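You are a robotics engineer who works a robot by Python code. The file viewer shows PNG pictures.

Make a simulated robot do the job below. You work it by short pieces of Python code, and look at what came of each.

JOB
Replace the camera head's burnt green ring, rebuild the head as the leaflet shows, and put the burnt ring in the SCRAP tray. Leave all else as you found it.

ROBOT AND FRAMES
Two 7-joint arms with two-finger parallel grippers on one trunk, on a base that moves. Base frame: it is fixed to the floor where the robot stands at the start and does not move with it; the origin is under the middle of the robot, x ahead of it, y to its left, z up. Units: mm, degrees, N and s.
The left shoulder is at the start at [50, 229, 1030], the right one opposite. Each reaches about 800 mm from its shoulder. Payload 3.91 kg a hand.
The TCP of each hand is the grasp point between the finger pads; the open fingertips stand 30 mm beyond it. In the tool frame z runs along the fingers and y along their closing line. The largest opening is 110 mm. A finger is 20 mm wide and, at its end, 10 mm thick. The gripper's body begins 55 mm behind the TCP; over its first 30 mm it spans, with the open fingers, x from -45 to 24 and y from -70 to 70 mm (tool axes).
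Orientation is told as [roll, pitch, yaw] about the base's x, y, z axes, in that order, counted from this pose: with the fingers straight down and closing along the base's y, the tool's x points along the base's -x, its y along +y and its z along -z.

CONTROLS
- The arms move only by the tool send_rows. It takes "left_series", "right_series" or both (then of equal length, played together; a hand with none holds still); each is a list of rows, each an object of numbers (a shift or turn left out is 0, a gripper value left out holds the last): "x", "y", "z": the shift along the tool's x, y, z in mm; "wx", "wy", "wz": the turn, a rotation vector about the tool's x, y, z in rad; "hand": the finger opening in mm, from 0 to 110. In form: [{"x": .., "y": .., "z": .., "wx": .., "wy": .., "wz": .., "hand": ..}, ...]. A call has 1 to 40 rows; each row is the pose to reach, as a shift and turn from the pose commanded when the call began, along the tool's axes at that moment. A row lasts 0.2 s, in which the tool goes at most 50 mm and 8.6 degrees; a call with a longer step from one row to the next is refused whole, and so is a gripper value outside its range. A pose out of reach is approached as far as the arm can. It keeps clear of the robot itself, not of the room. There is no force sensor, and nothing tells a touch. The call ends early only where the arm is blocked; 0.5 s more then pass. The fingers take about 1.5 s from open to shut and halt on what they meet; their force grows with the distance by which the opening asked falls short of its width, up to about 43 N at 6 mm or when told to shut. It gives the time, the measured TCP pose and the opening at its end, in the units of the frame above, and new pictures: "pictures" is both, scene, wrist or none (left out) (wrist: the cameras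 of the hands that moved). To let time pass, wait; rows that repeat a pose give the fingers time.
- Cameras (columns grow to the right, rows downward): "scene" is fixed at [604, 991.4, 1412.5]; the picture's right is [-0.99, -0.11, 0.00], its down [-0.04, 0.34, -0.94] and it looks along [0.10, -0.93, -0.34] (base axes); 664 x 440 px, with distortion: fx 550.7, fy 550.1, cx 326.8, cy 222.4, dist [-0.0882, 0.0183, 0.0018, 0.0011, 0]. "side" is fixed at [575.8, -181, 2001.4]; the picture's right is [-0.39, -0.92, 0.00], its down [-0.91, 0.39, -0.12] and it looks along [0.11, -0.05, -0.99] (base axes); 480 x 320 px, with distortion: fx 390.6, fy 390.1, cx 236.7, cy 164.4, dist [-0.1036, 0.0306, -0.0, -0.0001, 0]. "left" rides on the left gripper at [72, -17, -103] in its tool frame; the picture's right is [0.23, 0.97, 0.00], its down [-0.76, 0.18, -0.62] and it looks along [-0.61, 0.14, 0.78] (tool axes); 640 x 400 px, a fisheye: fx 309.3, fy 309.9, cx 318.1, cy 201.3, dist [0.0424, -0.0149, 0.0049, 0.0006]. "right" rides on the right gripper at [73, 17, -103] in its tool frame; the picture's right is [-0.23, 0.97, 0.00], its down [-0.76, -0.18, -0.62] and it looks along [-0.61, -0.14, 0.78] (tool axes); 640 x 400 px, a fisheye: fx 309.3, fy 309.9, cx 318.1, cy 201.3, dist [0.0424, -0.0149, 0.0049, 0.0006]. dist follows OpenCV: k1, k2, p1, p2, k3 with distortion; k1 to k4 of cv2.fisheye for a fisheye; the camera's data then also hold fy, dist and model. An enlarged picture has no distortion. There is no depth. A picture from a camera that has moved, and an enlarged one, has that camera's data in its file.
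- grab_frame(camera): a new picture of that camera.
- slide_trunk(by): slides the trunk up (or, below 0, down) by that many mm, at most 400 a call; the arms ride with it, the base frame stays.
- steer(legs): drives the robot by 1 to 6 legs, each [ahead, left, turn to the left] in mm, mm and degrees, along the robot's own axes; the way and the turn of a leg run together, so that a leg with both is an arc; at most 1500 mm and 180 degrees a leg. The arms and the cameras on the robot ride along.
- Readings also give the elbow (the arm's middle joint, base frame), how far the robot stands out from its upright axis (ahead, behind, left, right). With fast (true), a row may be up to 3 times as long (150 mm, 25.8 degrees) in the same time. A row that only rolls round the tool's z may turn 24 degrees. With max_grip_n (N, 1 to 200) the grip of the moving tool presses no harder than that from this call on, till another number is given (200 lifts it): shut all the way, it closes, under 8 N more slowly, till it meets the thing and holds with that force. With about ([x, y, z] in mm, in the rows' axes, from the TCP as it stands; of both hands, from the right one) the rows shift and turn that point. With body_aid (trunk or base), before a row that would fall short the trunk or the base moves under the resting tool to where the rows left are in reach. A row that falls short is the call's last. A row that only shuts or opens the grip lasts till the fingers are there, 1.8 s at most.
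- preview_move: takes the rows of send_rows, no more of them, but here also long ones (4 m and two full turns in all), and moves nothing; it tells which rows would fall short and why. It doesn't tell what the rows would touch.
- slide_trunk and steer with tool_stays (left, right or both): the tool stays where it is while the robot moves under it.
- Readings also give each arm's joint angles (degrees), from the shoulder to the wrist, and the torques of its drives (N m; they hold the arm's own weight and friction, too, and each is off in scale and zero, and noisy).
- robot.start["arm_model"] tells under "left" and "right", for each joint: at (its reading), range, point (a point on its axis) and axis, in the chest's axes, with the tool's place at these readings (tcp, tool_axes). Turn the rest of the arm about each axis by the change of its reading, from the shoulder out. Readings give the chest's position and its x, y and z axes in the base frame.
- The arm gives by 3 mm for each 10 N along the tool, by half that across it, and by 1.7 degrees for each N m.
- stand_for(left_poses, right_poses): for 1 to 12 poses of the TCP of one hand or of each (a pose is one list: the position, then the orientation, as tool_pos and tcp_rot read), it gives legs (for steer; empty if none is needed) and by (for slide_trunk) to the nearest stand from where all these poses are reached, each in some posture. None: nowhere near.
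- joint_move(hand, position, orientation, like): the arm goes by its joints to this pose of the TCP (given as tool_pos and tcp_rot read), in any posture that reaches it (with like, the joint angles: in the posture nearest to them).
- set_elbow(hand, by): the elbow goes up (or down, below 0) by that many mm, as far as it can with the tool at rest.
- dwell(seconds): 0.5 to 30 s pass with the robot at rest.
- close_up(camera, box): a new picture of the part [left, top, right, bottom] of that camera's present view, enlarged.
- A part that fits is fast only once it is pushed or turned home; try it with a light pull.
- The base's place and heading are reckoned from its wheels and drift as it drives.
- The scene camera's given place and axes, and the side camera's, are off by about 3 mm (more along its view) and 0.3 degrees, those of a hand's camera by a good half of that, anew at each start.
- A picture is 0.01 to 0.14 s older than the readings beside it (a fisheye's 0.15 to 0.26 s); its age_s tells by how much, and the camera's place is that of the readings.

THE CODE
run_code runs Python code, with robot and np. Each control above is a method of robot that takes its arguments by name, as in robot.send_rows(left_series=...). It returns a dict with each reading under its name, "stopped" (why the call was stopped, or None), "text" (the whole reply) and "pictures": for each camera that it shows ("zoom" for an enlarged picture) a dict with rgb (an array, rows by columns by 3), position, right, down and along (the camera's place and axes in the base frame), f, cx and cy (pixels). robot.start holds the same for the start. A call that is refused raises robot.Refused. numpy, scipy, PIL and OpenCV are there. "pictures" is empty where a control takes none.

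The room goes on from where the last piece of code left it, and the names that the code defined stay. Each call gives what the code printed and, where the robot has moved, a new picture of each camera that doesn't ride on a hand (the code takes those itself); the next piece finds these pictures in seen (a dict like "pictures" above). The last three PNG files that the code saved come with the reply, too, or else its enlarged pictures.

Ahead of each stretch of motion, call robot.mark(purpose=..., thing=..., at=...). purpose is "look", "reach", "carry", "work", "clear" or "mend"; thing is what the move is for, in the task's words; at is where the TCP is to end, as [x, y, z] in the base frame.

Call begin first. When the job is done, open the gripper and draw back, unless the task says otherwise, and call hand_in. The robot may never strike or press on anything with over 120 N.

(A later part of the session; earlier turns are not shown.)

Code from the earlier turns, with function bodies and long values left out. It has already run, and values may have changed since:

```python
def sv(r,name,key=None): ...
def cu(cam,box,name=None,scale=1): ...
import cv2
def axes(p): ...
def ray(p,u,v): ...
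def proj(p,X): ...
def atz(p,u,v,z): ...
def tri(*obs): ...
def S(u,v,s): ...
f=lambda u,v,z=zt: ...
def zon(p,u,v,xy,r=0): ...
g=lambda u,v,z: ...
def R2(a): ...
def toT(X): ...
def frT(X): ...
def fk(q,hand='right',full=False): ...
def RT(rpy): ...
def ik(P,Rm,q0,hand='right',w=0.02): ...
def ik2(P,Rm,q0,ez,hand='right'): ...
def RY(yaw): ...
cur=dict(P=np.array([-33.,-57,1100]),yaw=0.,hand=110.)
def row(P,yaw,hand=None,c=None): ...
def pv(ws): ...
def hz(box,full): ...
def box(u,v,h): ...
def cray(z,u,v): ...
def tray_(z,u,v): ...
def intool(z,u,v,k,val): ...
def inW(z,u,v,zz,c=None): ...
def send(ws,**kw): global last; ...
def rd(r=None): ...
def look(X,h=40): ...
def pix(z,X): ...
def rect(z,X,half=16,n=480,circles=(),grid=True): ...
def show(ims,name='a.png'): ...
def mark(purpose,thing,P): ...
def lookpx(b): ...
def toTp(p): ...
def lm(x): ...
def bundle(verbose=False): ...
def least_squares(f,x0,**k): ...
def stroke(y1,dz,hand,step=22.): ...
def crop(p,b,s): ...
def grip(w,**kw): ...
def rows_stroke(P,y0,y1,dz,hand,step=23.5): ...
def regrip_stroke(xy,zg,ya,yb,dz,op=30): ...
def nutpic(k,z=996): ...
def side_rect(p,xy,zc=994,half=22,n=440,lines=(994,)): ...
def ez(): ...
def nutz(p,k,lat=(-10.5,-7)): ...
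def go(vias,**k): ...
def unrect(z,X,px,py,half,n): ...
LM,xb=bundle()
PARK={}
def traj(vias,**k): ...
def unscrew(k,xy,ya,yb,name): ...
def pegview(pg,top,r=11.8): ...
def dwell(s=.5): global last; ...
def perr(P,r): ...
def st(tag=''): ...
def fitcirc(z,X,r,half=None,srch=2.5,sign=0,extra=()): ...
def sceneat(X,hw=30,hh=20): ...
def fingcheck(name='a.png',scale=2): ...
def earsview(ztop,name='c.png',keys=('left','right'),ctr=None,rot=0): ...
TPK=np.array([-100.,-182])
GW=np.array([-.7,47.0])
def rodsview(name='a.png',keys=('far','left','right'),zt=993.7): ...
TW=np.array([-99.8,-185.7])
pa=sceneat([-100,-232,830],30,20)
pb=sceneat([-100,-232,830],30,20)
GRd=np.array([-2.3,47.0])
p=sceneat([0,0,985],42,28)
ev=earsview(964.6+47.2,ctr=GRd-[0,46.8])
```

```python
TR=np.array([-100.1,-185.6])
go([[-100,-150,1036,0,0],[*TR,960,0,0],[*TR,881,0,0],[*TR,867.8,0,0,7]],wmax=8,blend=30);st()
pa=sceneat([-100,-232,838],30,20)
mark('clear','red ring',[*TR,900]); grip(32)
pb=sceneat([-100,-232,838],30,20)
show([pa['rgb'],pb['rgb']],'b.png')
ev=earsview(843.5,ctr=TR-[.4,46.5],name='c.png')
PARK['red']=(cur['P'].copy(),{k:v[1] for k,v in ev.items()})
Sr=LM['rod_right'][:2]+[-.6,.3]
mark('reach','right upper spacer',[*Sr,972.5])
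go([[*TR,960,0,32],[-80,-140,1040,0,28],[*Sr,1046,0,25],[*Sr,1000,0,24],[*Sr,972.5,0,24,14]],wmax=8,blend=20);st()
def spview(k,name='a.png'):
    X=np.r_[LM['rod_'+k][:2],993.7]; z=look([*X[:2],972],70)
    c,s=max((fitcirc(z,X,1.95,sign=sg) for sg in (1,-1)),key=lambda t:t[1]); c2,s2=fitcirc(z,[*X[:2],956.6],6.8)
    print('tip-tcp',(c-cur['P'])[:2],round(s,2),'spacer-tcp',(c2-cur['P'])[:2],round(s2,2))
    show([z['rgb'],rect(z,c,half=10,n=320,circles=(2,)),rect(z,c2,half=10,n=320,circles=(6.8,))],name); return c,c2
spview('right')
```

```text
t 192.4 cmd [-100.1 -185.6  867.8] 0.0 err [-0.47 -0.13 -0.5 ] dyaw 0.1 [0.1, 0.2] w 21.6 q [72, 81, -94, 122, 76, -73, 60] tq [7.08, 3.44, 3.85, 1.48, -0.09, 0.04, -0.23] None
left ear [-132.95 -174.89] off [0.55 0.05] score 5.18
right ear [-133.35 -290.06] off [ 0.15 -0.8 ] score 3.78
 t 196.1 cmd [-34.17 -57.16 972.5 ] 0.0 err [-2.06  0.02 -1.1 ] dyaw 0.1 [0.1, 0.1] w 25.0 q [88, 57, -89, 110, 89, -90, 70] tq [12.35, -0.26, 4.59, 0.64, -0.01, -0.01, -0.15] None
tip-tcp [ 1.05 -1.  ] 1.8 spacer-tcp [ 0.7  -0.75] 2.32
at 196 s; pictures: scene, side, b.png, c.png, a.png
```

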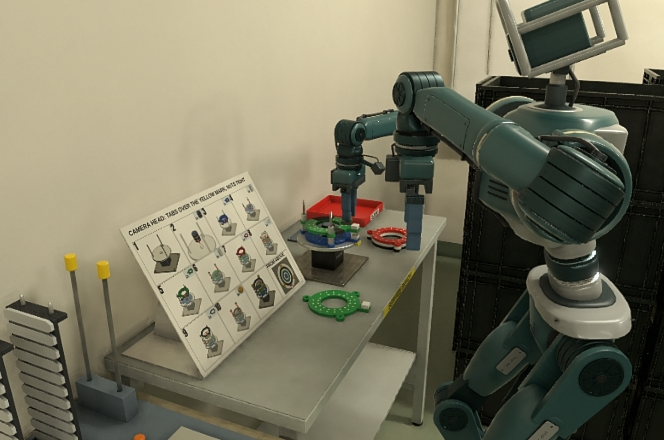

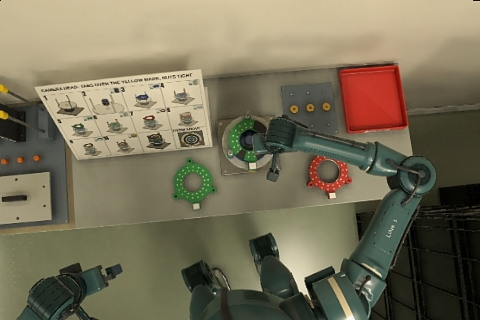

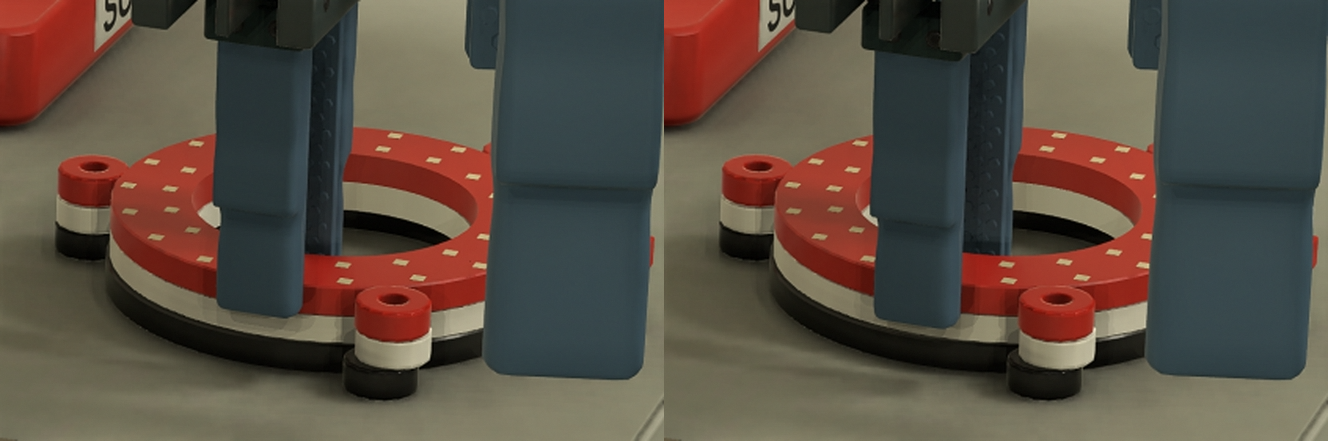

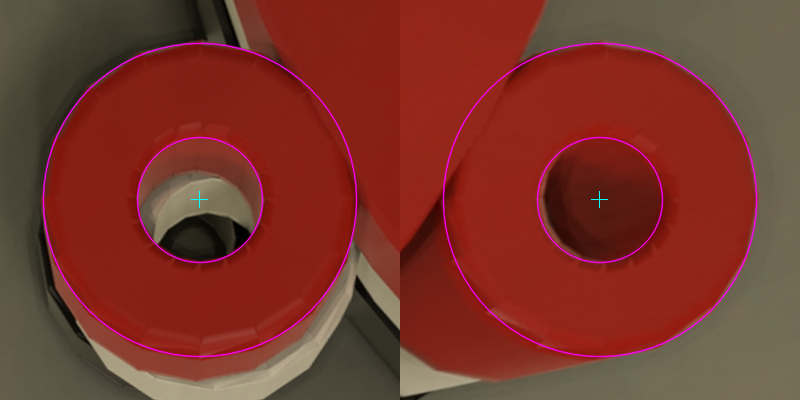

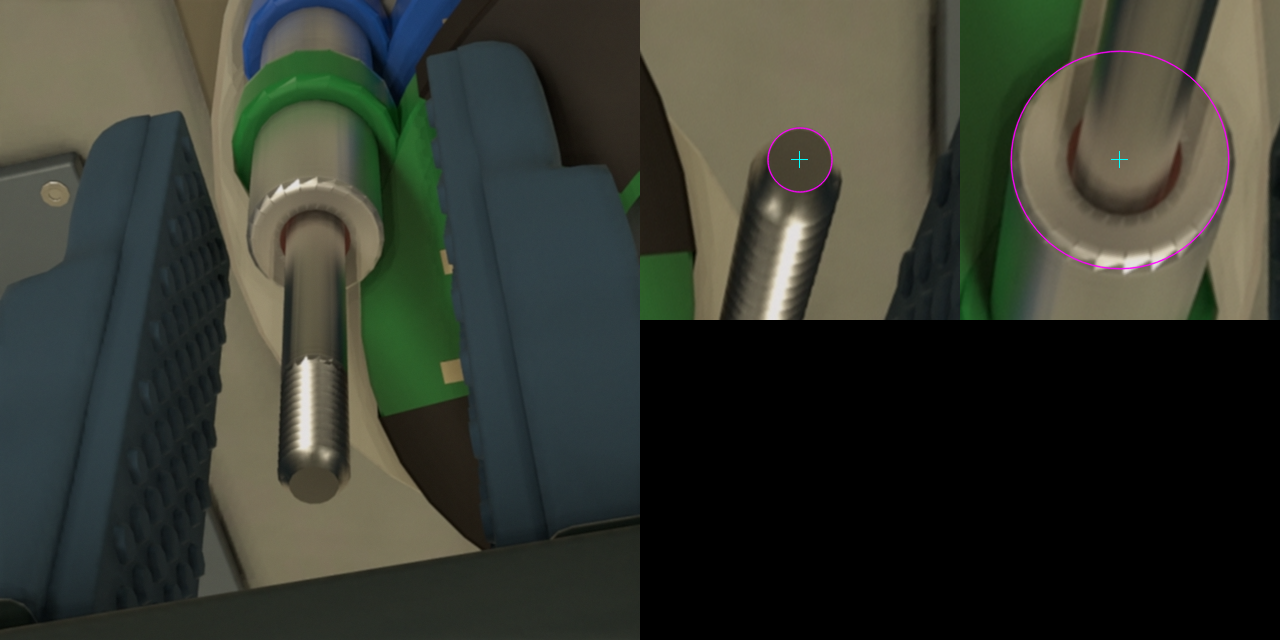

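```python
def take_spacer(xy,pg,name):
    send([[*xy,972.5,0,20],[*xy,972.5,0,0]]);st()
    mark('carry',name,[pg[0],pg[1],860])
    mid=np.array([pg[0],pg[1]])
    go([[*xy,1052,0,0,22],[*(mid+(xy-mid)/np.linalg.norm(xy-mid)*8),1040,0,0],[*mid,960,0,0],[*mid,886,0,0]],wmax=8,blend=16);st()
def pegview2(pg,top,r=6.8,name='a.png'):
    z=look((np.array(pg)+cur['P']-[0,0,top])/2,50)
    c,s=max((fitcirc(z,pg,1.2,sign=sg,srch=3) for sg in (1,-1)),key=lambda t:t[1]); c2,s2=fitcirc(z,[*cur['P'][:2],cur['P'][2]-top],3.5,extra=(r,))
    print('peg-tcp',(c-cur['P'])[:2],round(s,2),'part-tcp',(c2-cur['P'])[:2],round(s2,2),'corr',(c-c2)[:2])
    show([z['rgb'],rect(z,c,half=7,n=280,circles=(1.2,)),rect(z,c2,half=10,n=400,circles=(3.5,r))],name); return (c-c2)[:2]
take_spacer(Sr+[.4,-.7],LM['p02'],'right upper spacer')
dc=pegview2(LM['p02'],15.4)
```

```text
t 197.0 cmd [-33.77 -57.86 972.5 ] 0.0 err [-1.13  0.5  -0.6 ] dyaw 0.2 [0.1, 0.1] w 12.9 q [88, 57, -89, 109, 89, -90, 70] tq [12.58, 0.6, 4.68, 0.8, -0.06, -0.04, -0.18] None
 t 200.4 cmd [  44.84 -250.34  886.  ] 0.0 err [0.4  0.25 1.  ] dyaw 0.2 [0.1, -0.1] w 12.9 q [76, 71, -89, 86, 86, -77, 32] tq [10.22, 2.16, 4.49, 0.78, -0.06, 0.04, -0.2] None
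peg-tcp [0.15 0.2 ] 2.53 part-tcp [0.9  0.05] 5.09 corr [-0.75  0.15]
at 200 s; pictures: scene, side, a.png
```

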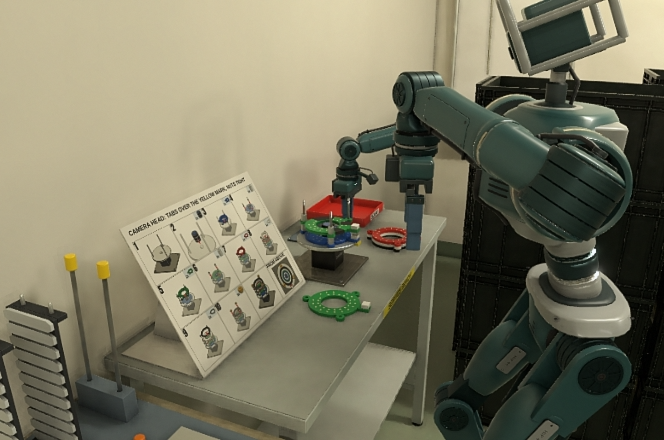

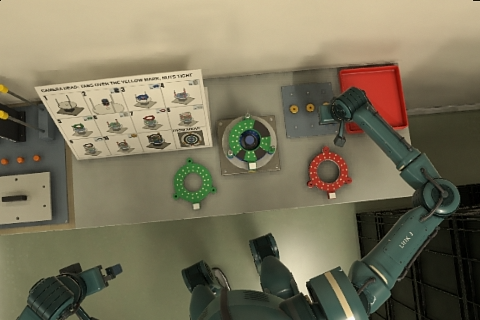

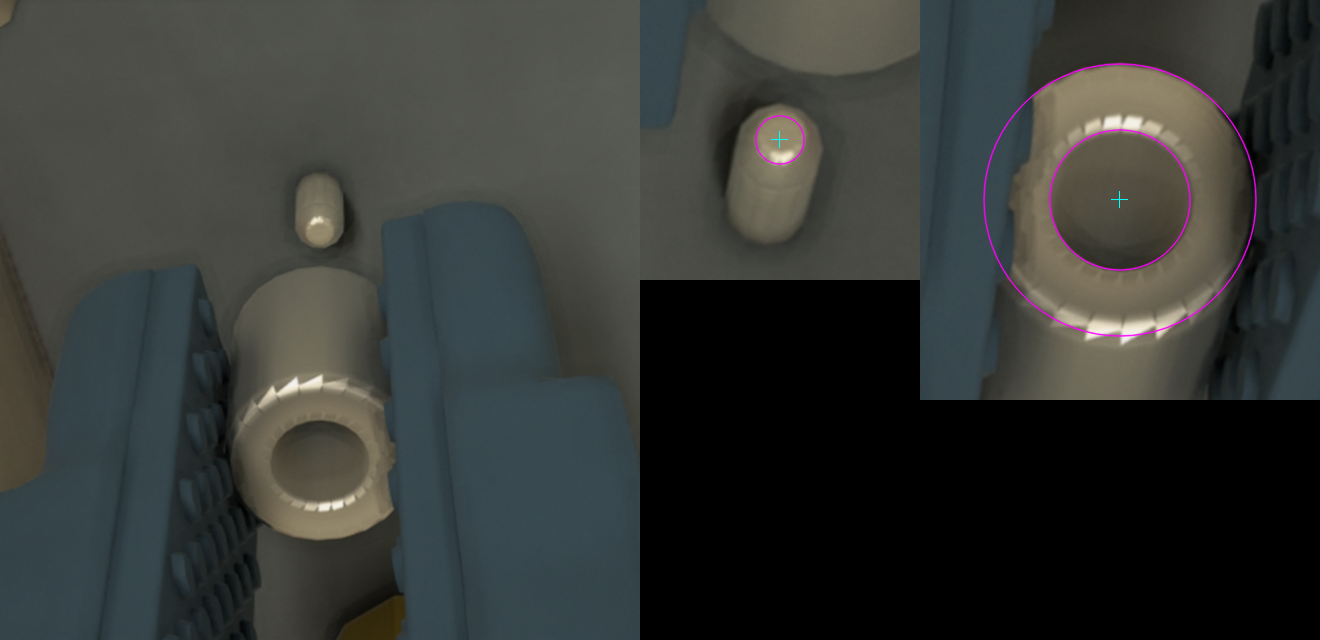

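```python
def put_spacer(dc,key,name):
    Q=cur['P'][:2]+dc
    go([[*Q,872,0,0],[*Q,859.8,0,0,7]],vmax=18,wmax=8);st()
    za=look([*Q,838],50); PARK[key]=cur['P'].copy()
    mark('clear',name,[*Q,900]); grip(23); zb=look([*Q,838],50)
    show([za['rgb'],zb['rgb']],'b.png'); return Q
Q=put_spacer(dc,'sp_right','right upper spacer')
Sl=LM['rod_left'][:2]+[-.5,.4]
mark('reach','left upper spacer',[*Sl,972.5])
go([[*Q,950,0,23],[25,-170,1040,0,23],[*Sl,1046,0,24],[*Sl,1000,0,24],[*Sl,972.5,0,24,14]],wmax=8,blend=22);st()
c,c2=spview('left')
```

```text
t 201.6 cmd [  44.09 -250.19  859.8 ] 0.0 err [-0.45 -1.14 -0.1 ] dyaw 0.1 [0.1, 0.0] w 12.9 q [77, 70, -95, 85, 87, -72, 32] tq [10.97, 2.3, 4.46, 0.75, -0.08, 0.0, -0.18] None
 t 206.0 cmd [-34.23  57.26 972.5 ] 0.0 err [-0.36 -0.97 -0.8 ] dyaw 0.1 [0.2, 0.3] w 23.9 q [89, 37, -90, 99, 89, -90, 79] tq [14.64, -0.32, 4.87, 0.54, -0.07, 0.02, -0.18] None
tip-tcp [0.5  0.65] 1.54 spacer-tcp [0.65 0.4 ] 2.34
at 206 s; pictures: scene, side, b.png, a.png
```

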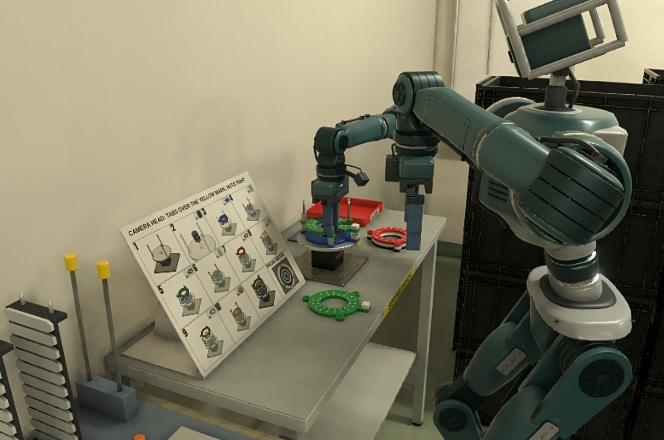

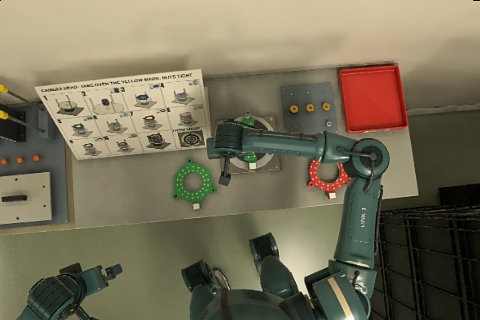

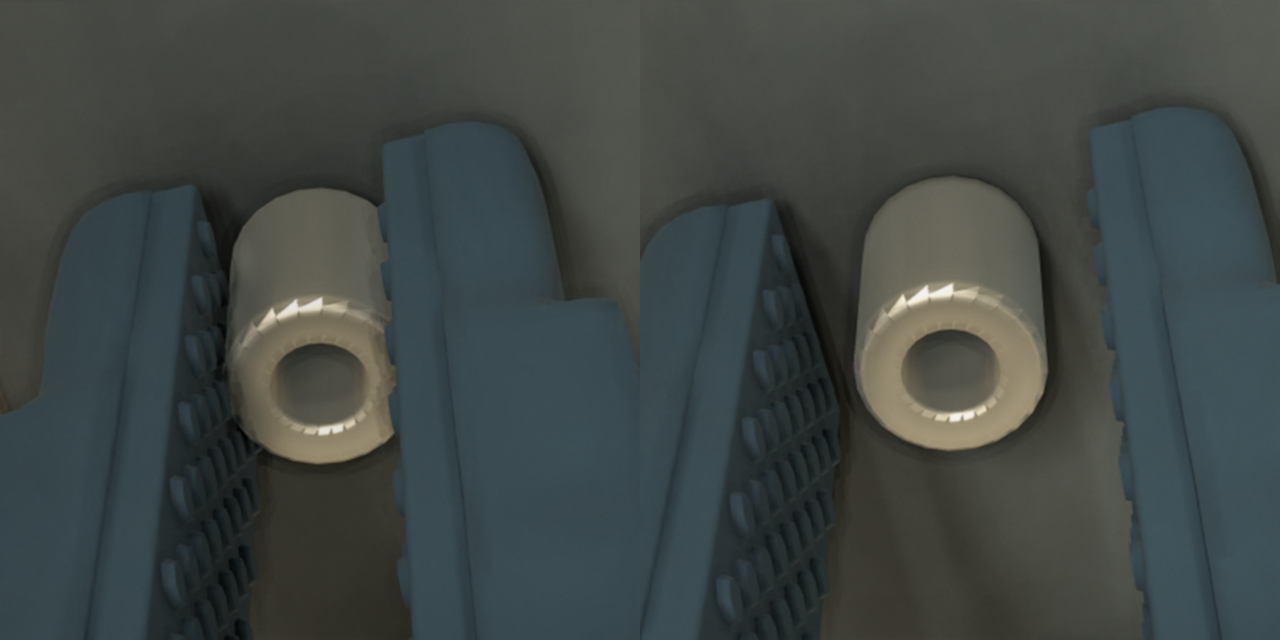

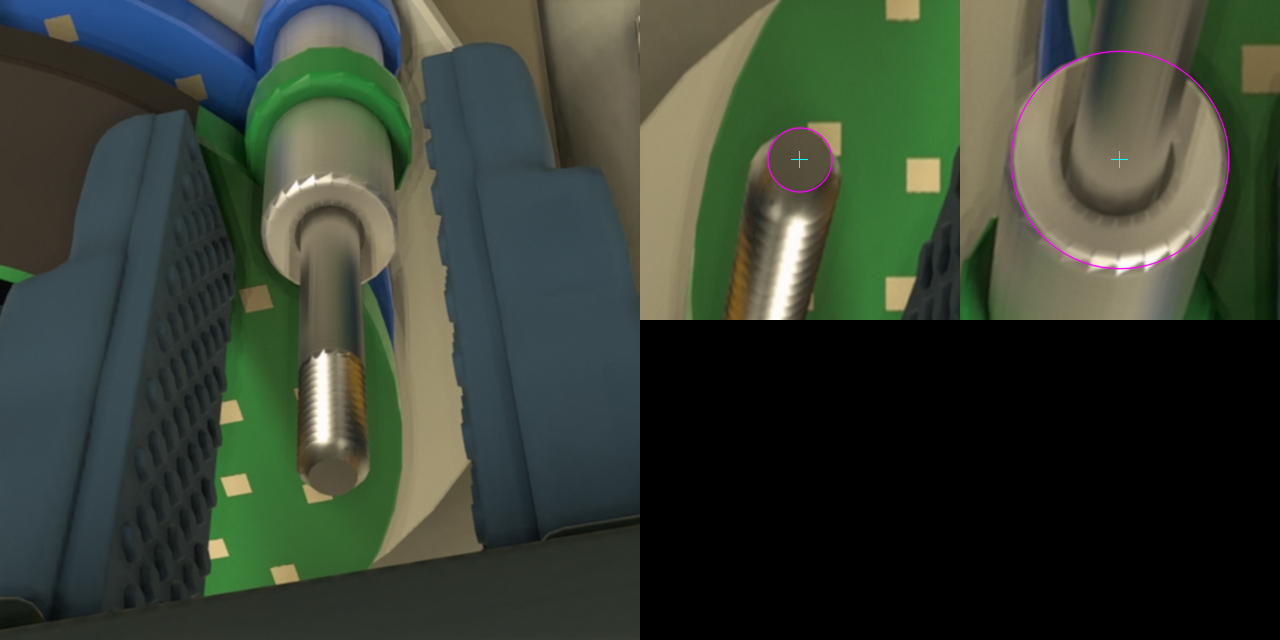

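```python
take_spacer(Sl+[.2,.4],LM['p01'],'left upper spacer')
dc=pegview2(LM['p01'],15.4)
```

```text
t 206.8 cmd [-34.03  57.66 972.5 ] 0.0 err [-0.36 -0.67  0.5 ] dyaw 0.1 [0.1, 0.3] w 12.5 q [89, 36, -90, 99, 89, -90, 79] tq [14.94, -0.26, 4.74, 0.61, 0.0, 0.01, -0.16] None
 t 210.5 cmd [  44.77 -200.34  886.  ] 0.0 err [-1.   -0.42 -0.4 ] dyaw -0.0 [-0.1, 0.1] w 12.5 q [79, 66, -92, 88, 86, -78, 40] tq [11.82, 1.35, 4.87, 0.74, 0.05, -0.02, -0.2] None
peg-tcp [ 0.65 -0.25] 2.38 part-tcp [-0.3   0.15] 4.91 corr [ 0.95 -0.4 ]
at 211 s; pictures: scene, side, a.png
```

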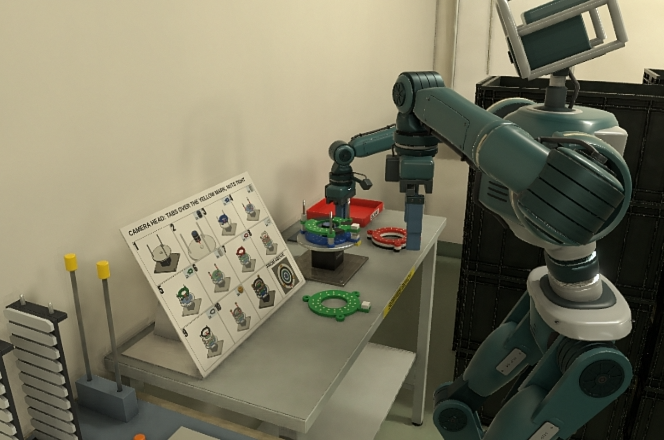

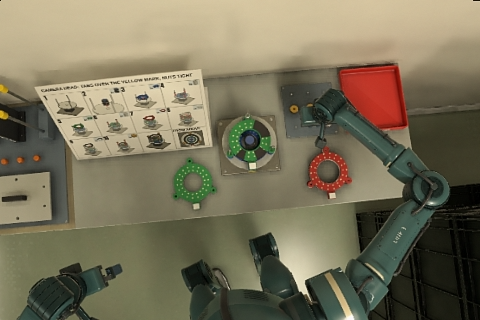

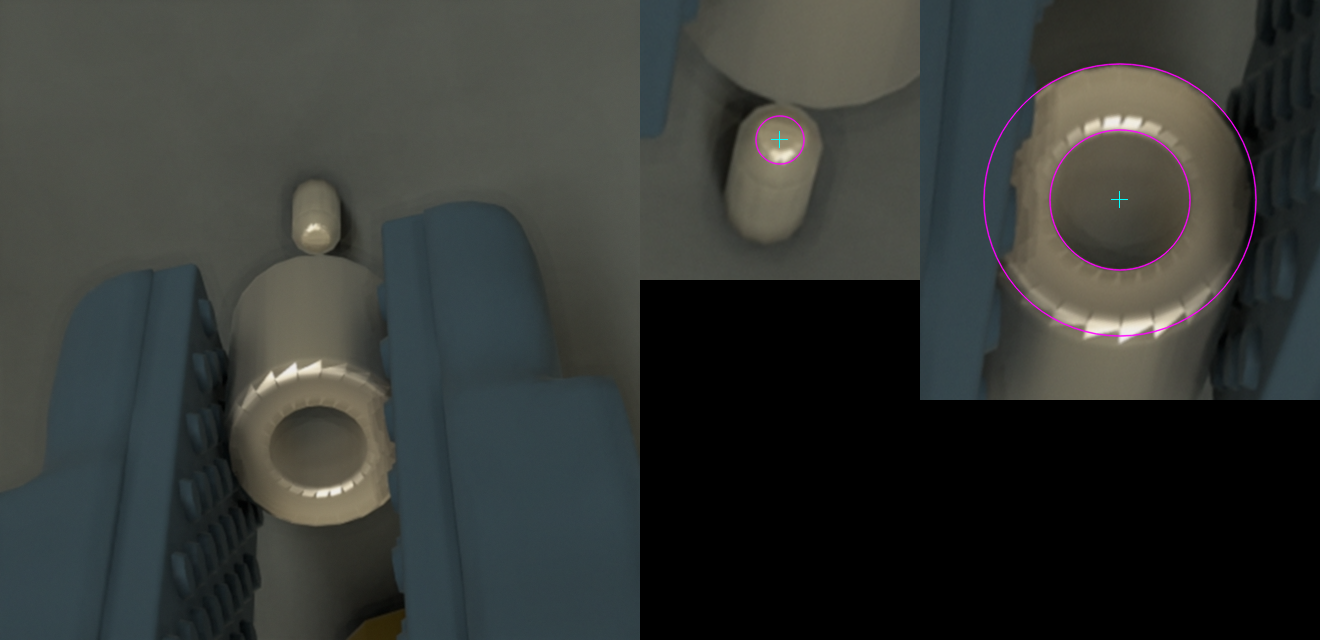

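```python
Q=put_spacer(dc*.7,'sp_left','left upper spacer')
Sf=LM['rod_far'][:2]+[-.2,.3]
mark('reach','far upper spacer',[*Sf,972.5])
go([[*Q,960,0,23],[50,-160,1040,0,23],[*Sf,1046,0,24],[*Sf,1000,0,24],[*Sf,972.5,0,24,14]],wmax=8,blend=22);st()
c,c2=spview('far')
```

```text
t 212.0 cmd [  45.43 -200.62  859.8 ] 0.0 err [0.33 0.17 0.6 ] dyaw -0.0 [-0.1, 0.1] w 12.5 q [76, 65, -93, 87, 85, -74, 40] tq [12.06, 2.43, 4.36, 0.97, 0.0, -0.06, -0.11] None
 t 215.8 cmd [ 65.15   0.13 972.5 ] 0.0 err [ 0.34 -1.27 -0.2 ] dyaw -0.0 [-0.1, 0.1] w 22.5 q [88, 38, -88, 79, 88, -91, 58] tq [16.56, -0.21, 4.36, 0.62, -0.09, 0.05, -0.15] None
tip-tcp [-0.55 -0.15] 1.96 spacer-tcp [-0.6   0.15] 1.66
at 216 s; pictures: scene, side, b.png, a.png
```

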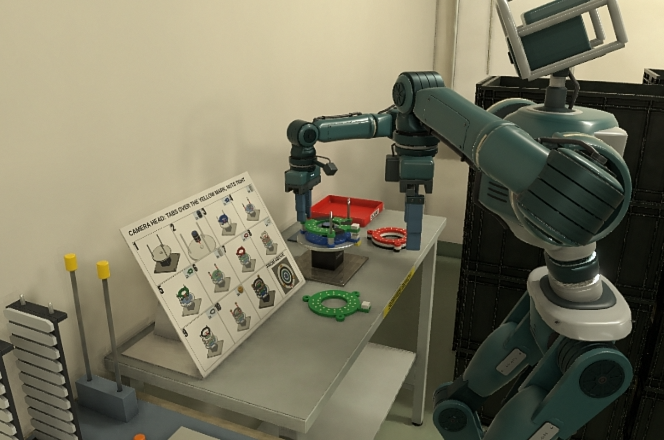

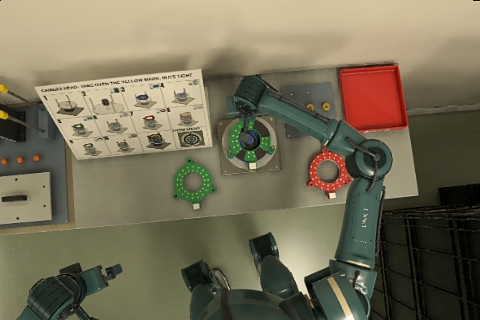

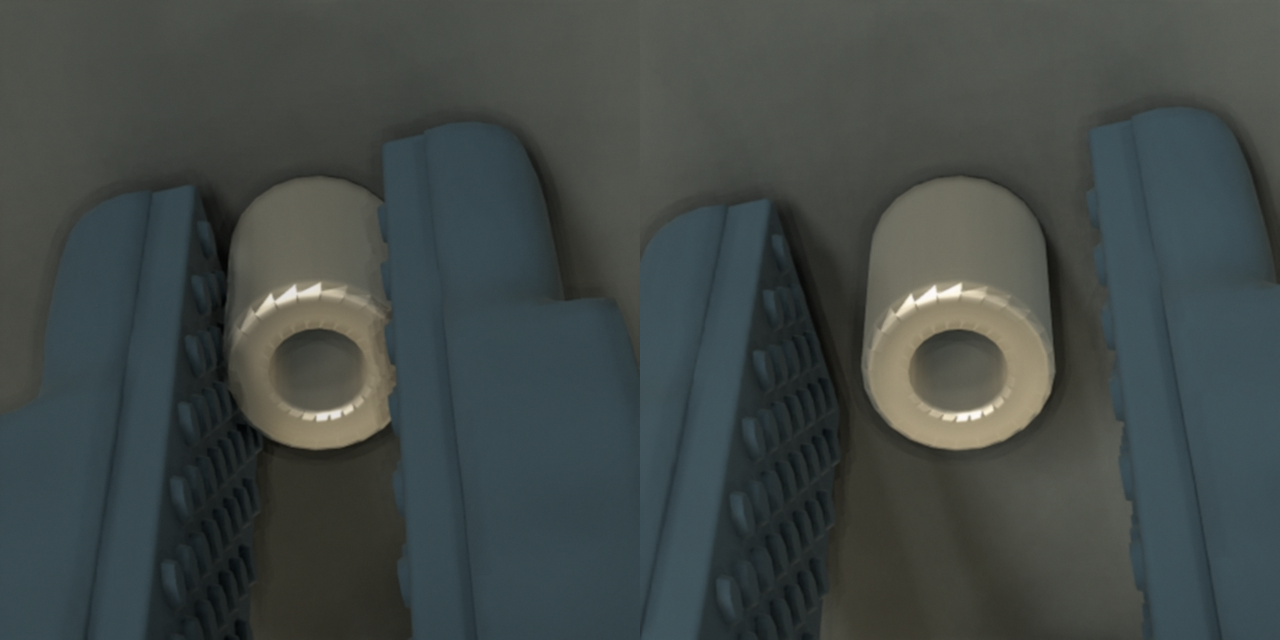

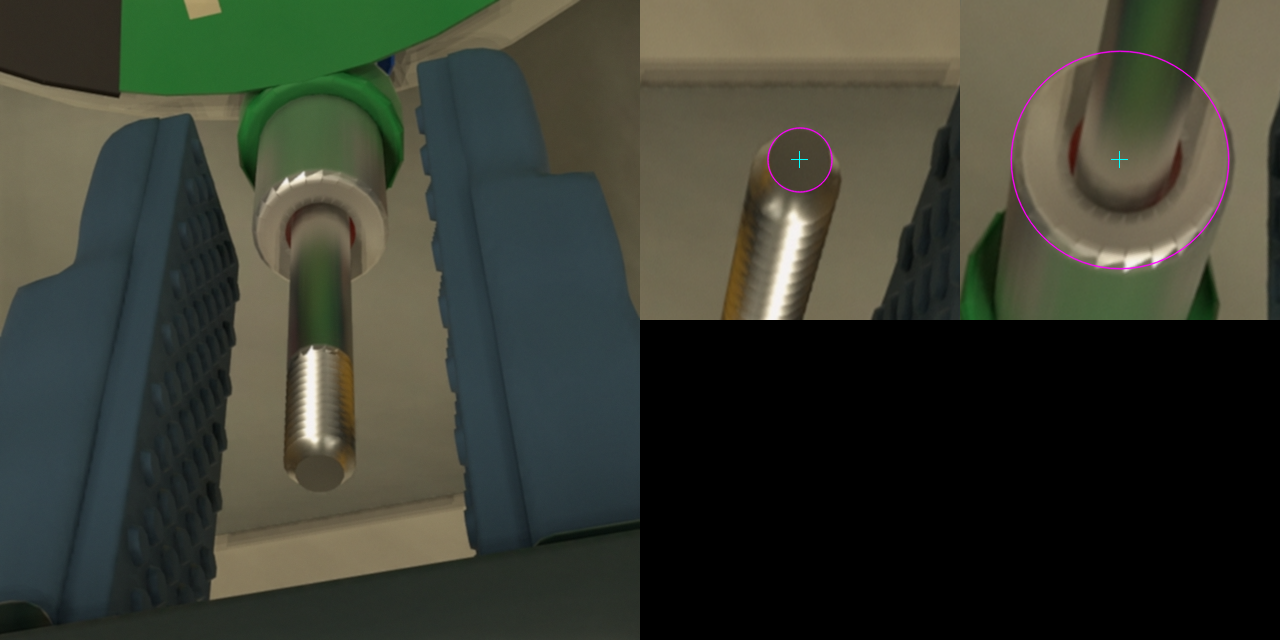

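```python
take_spacer(Sf+[-.3,0],LM['p00'],'far upper spacer')
dc=pegview2(LM['p00'],15.4)
ls=sceneat([0,0,940],27,18); show([cv2.resize(ls['rgb'],None,fx=2,fy=2,interpolation=cv2.INTER_CUBIC)],'b.png')
lt=cu('side',[228,120,272,160],'c.png',2.5)
```

```text
t 216.6 cmd [ 64.85   0.13 972.5 ] 0.0 err [ 0.61 -1.17 -0.3 ] dyaw -0.0 [-0.1, 0.1] w 12.6 q [88, 38, -88, 79, 88, -91, 58] tq [16.81, 0.24, 4.5, 0.79, -0.03, 0.01, -0.14] None
 t 219.6 cmd [  44.7  -150.34  886.  ] 0.0 err [ 0.17 -1.65 -2.1 ] dyaw -0.0 [-0.1, 0.1] w 12.6 q [79, 60, -92, 89, 85, -78, 46] tq [12.81, 1.54, 4.53, 1.03, -0.09, 0.07, -0.13] None
peg-tcp [-0.2   1.15] 2.82 part-tcp [-0.25  0.05] 4.86 corr [0.05 1.1 ]
at 220 s; pictures: scene, side, a.png, b.png, c.png
```

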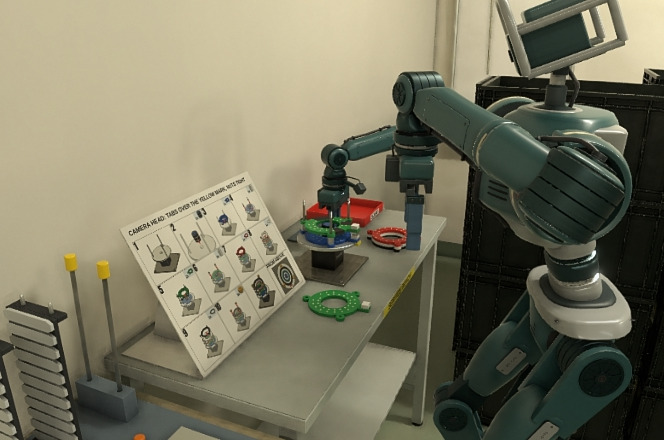

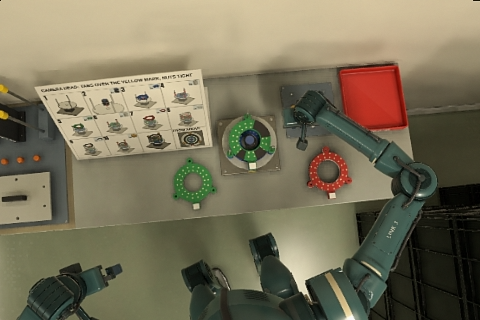

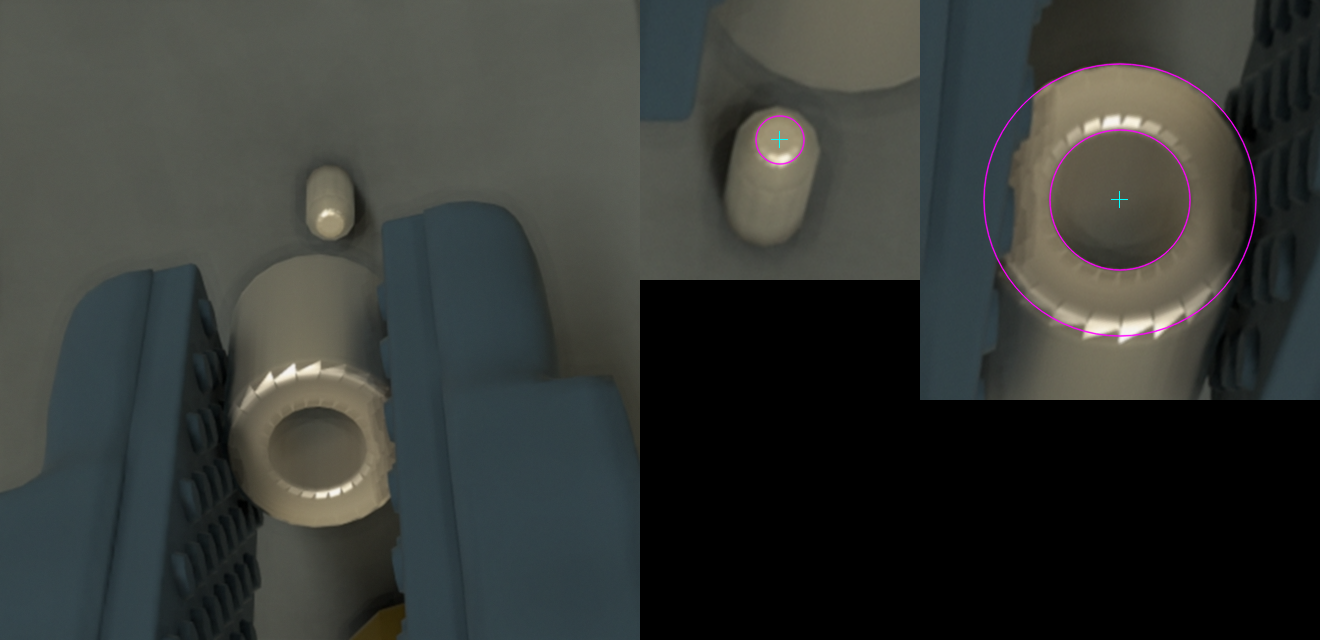

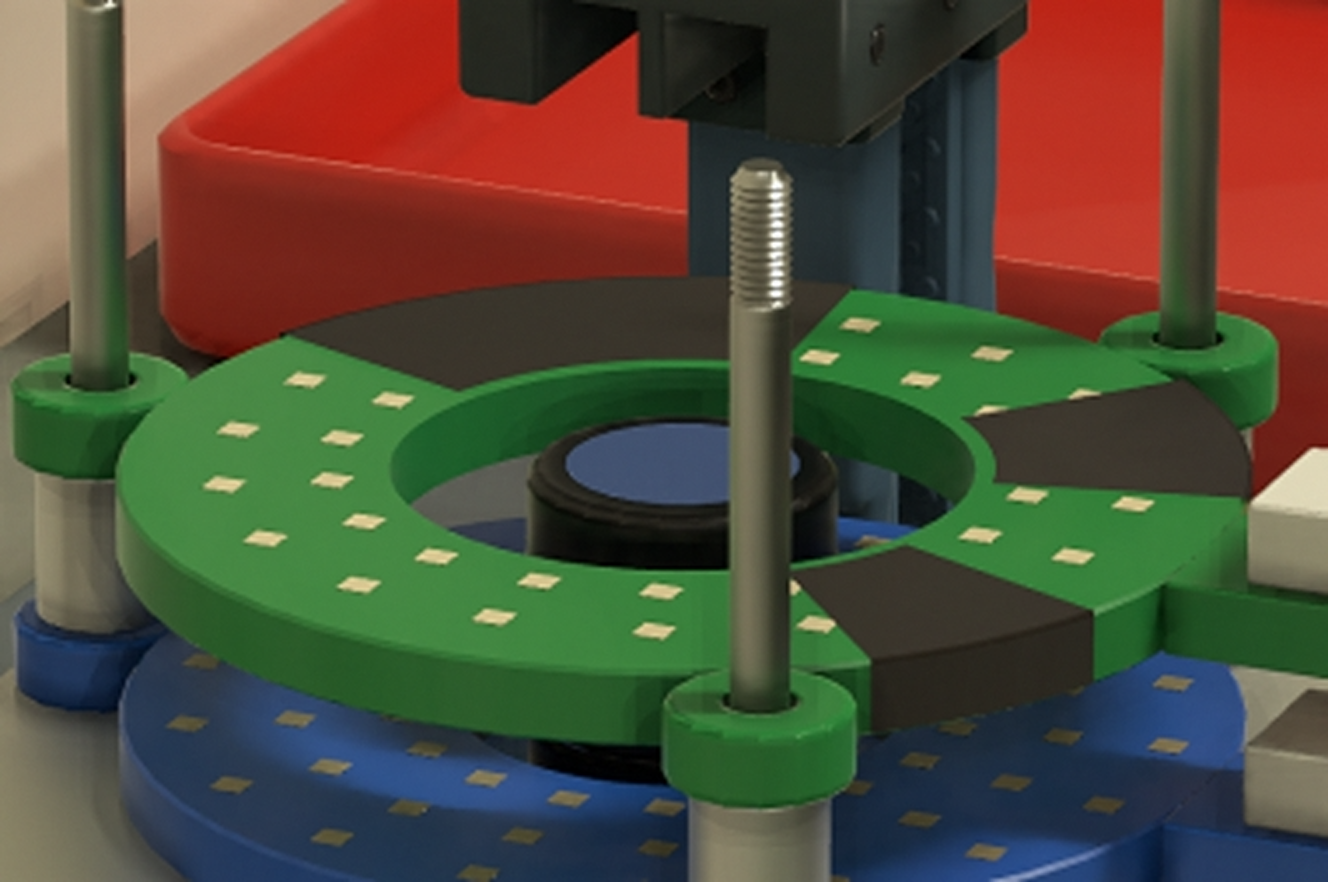

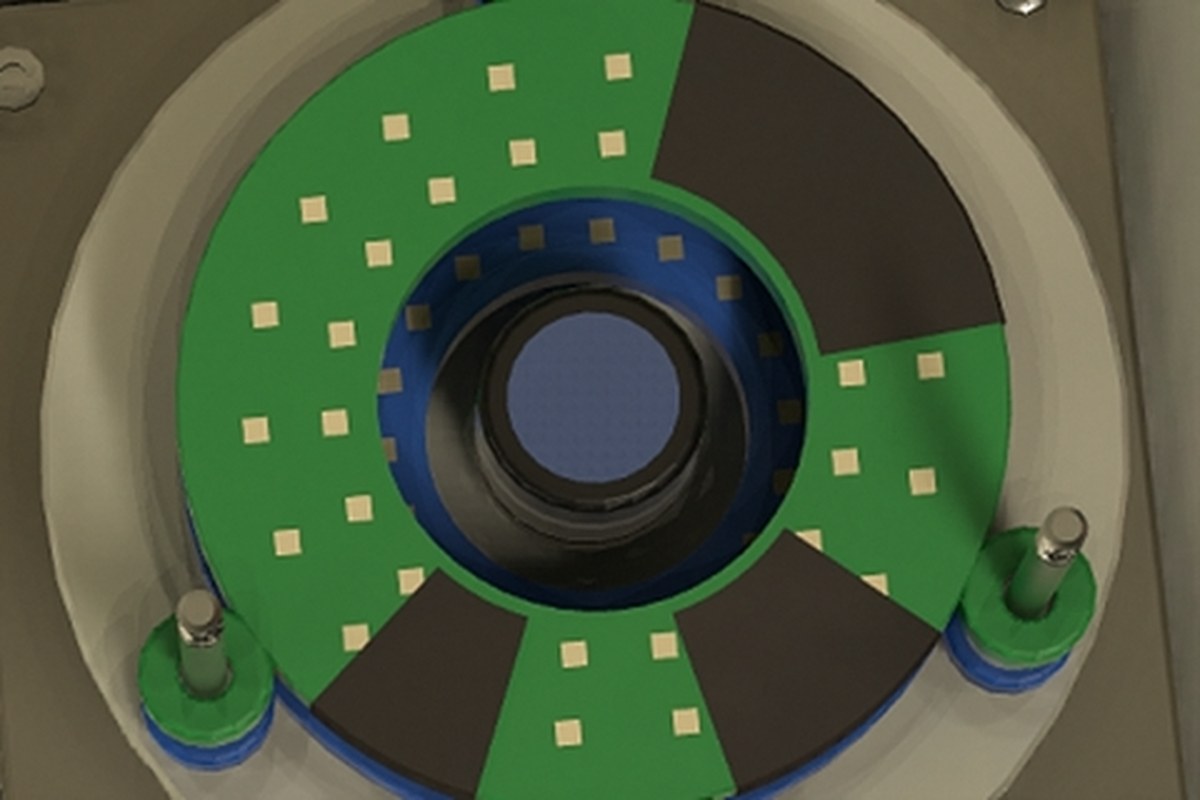

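```python
Q=put_spacer(dc*.8,'sp_far','far upper spacer')
TB=np.array([-72.8,0.])
print(pv([[*Q,960,0],[20,-135,1040,0],[*TB,1046,0],[*TB,961.4,0],[*TB,1040,0],[40,-395,1000,0],[40,-395,853,0]]))
mark('reach','burnt green ring',[*TB,961.4])
go([[*Q,965,0,23],[30,-135,1042,0,30],[*TB,1046,0,33],[*TB,985,0,33],[*TB,961.6,0,33,14]],wmax=8,blend=20);st()
z=look([-72,0,942],70)
show([z['rgb'],rect(z,[*TB,938.6],half=20,n=640)],'a.png')
fingcheck('c.png',1.5)
```

```text
t 220.9 cmd [  44.74 -149.46  859.8 ] 0.0 err [ 0.16 -0.95 -0.4 ] dyaw -0.0 [-0.1, 0.1] w 12.6 q [76, 59, -92, 88, 83, -75, 46] tq [12.76, 1.35, 4.5, 1.1, -0.1, 0.01, -0.13] None
every row is in reach
 t 224.9 cmd [-72.8   0.  961.6] 0.0 err [ 0.32 -0.65 -0.5 ] dyaw 0.1 [0.2, 0.1] w 32.4 q [86, 49, -89, 114, 87, -89, 82] tq [12.36, 0.6, 4.77, 1.16, -0.13, 0.03, -0.1] None
mm/px 0.109
at 225 s; pictures: scene, side, b.png, a.png, c.png
```

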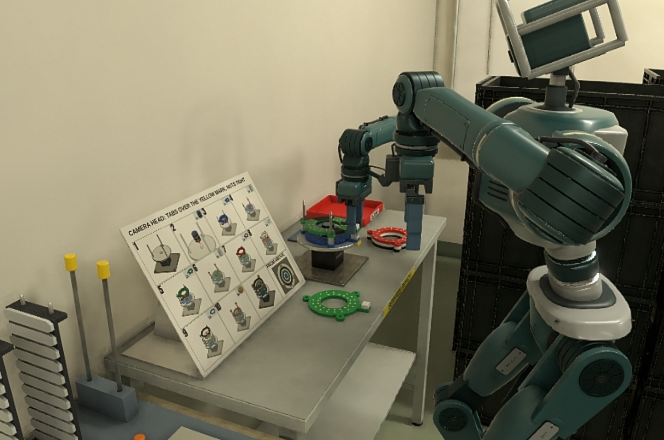

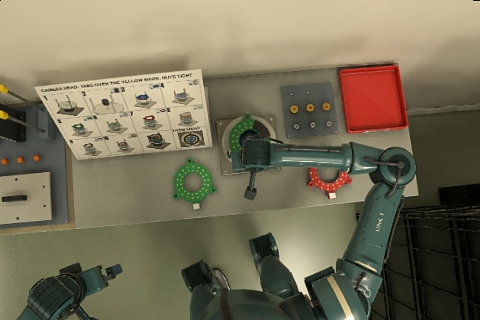

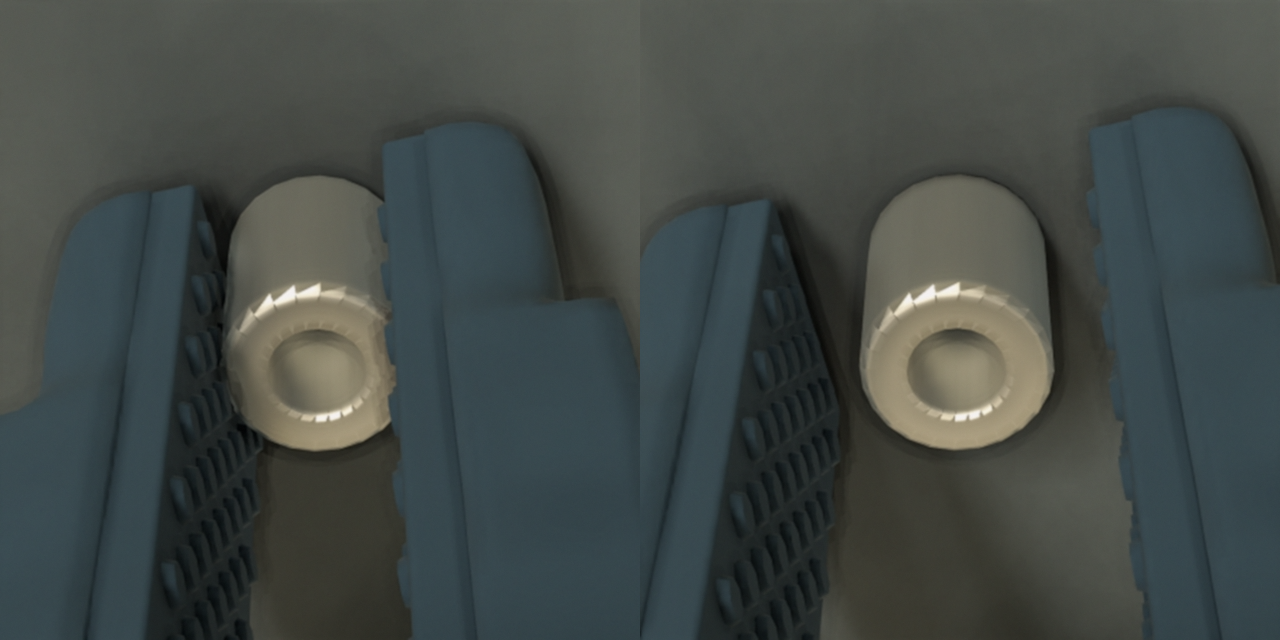

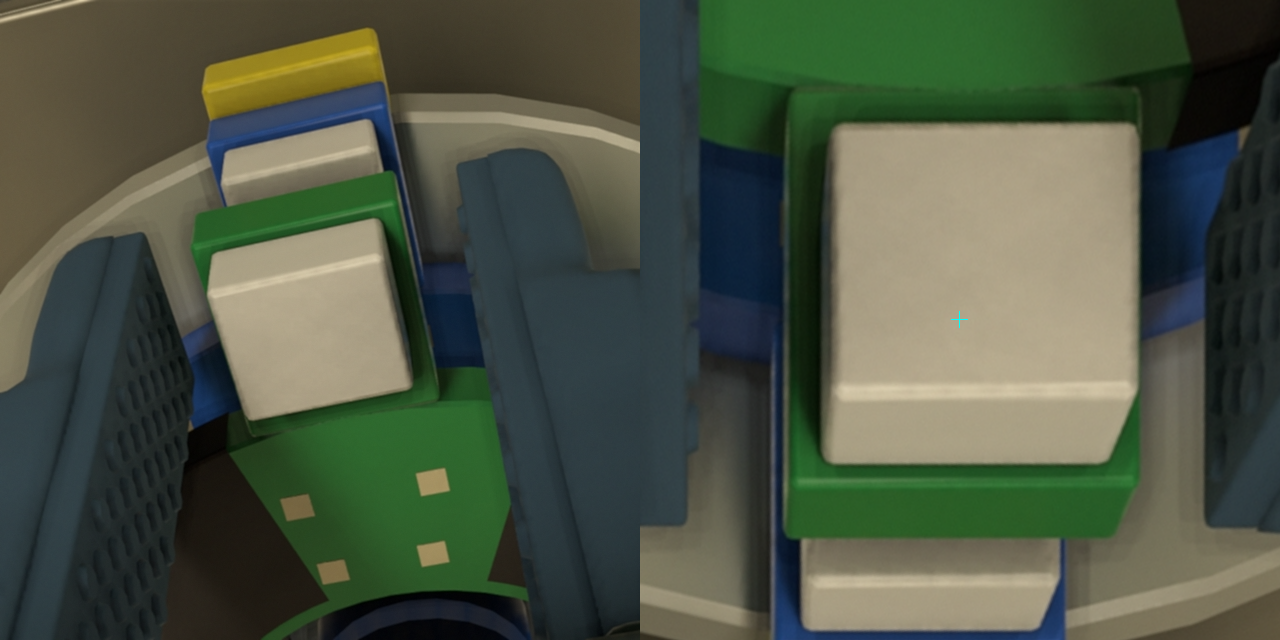

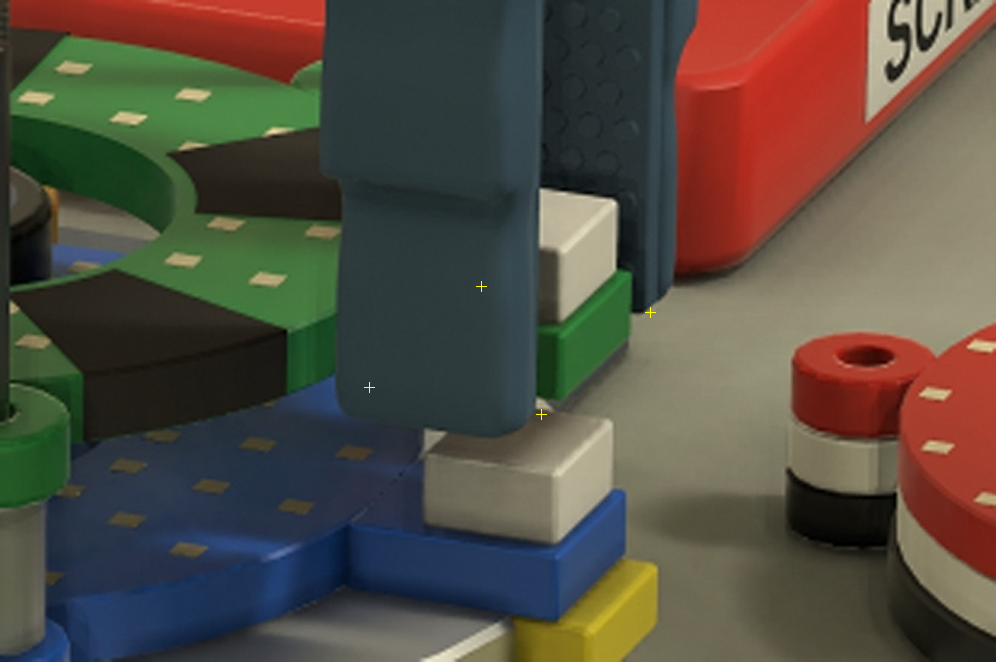

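```python
grip(0);st()
mark('carry','burnt green ring',[40,-395,853.5])
go([[*TB,975,0,0,7],[*TB,1042,0,0]],vmax=16,wmax=8);st()
p=sceneat([-10,0,975],45,30); show([cv2.resize(p['rgb'],None,fx=1.8,fy=1.8,interpolation=cv2.INTER_CUBIC)],'a.png')
ev=earsview(938.6+80.4,ctr=TB+[72,0])
```

```text
t 225.7 cmd [-72.8   0.  961.6] 0.0 err [ 0.32 -0.65 -0.6 ] dyaw 0.1 [0.2, 0.1] w 20.9 q [86, 49, -89, 114, 87, -89, 82] tq [13.09, 0.41, 4.2, 0.9, -0.05, -0.02, -0.14] None
 t 227.6 cmd [ -72.8    0.  1042. ] 0.0 err [ 0.64 -0.34  1.  ] dyaw 0.2 [0.3, 0.3] w 20.9 q [95, 48, -84, 112, 97, -97, 82] tq [14.18, -0.34, 4.88, 0.14, -0.08, -0.03, -0.17] None
left ear [-33.85  57.36] off [-0.05  0.2 ] score 3.15
right ear [-33.75 -57.71] off [ 0.05 -0.55] score 1.93
at 228 s; pictures: scene, side, a.png, c.png
```

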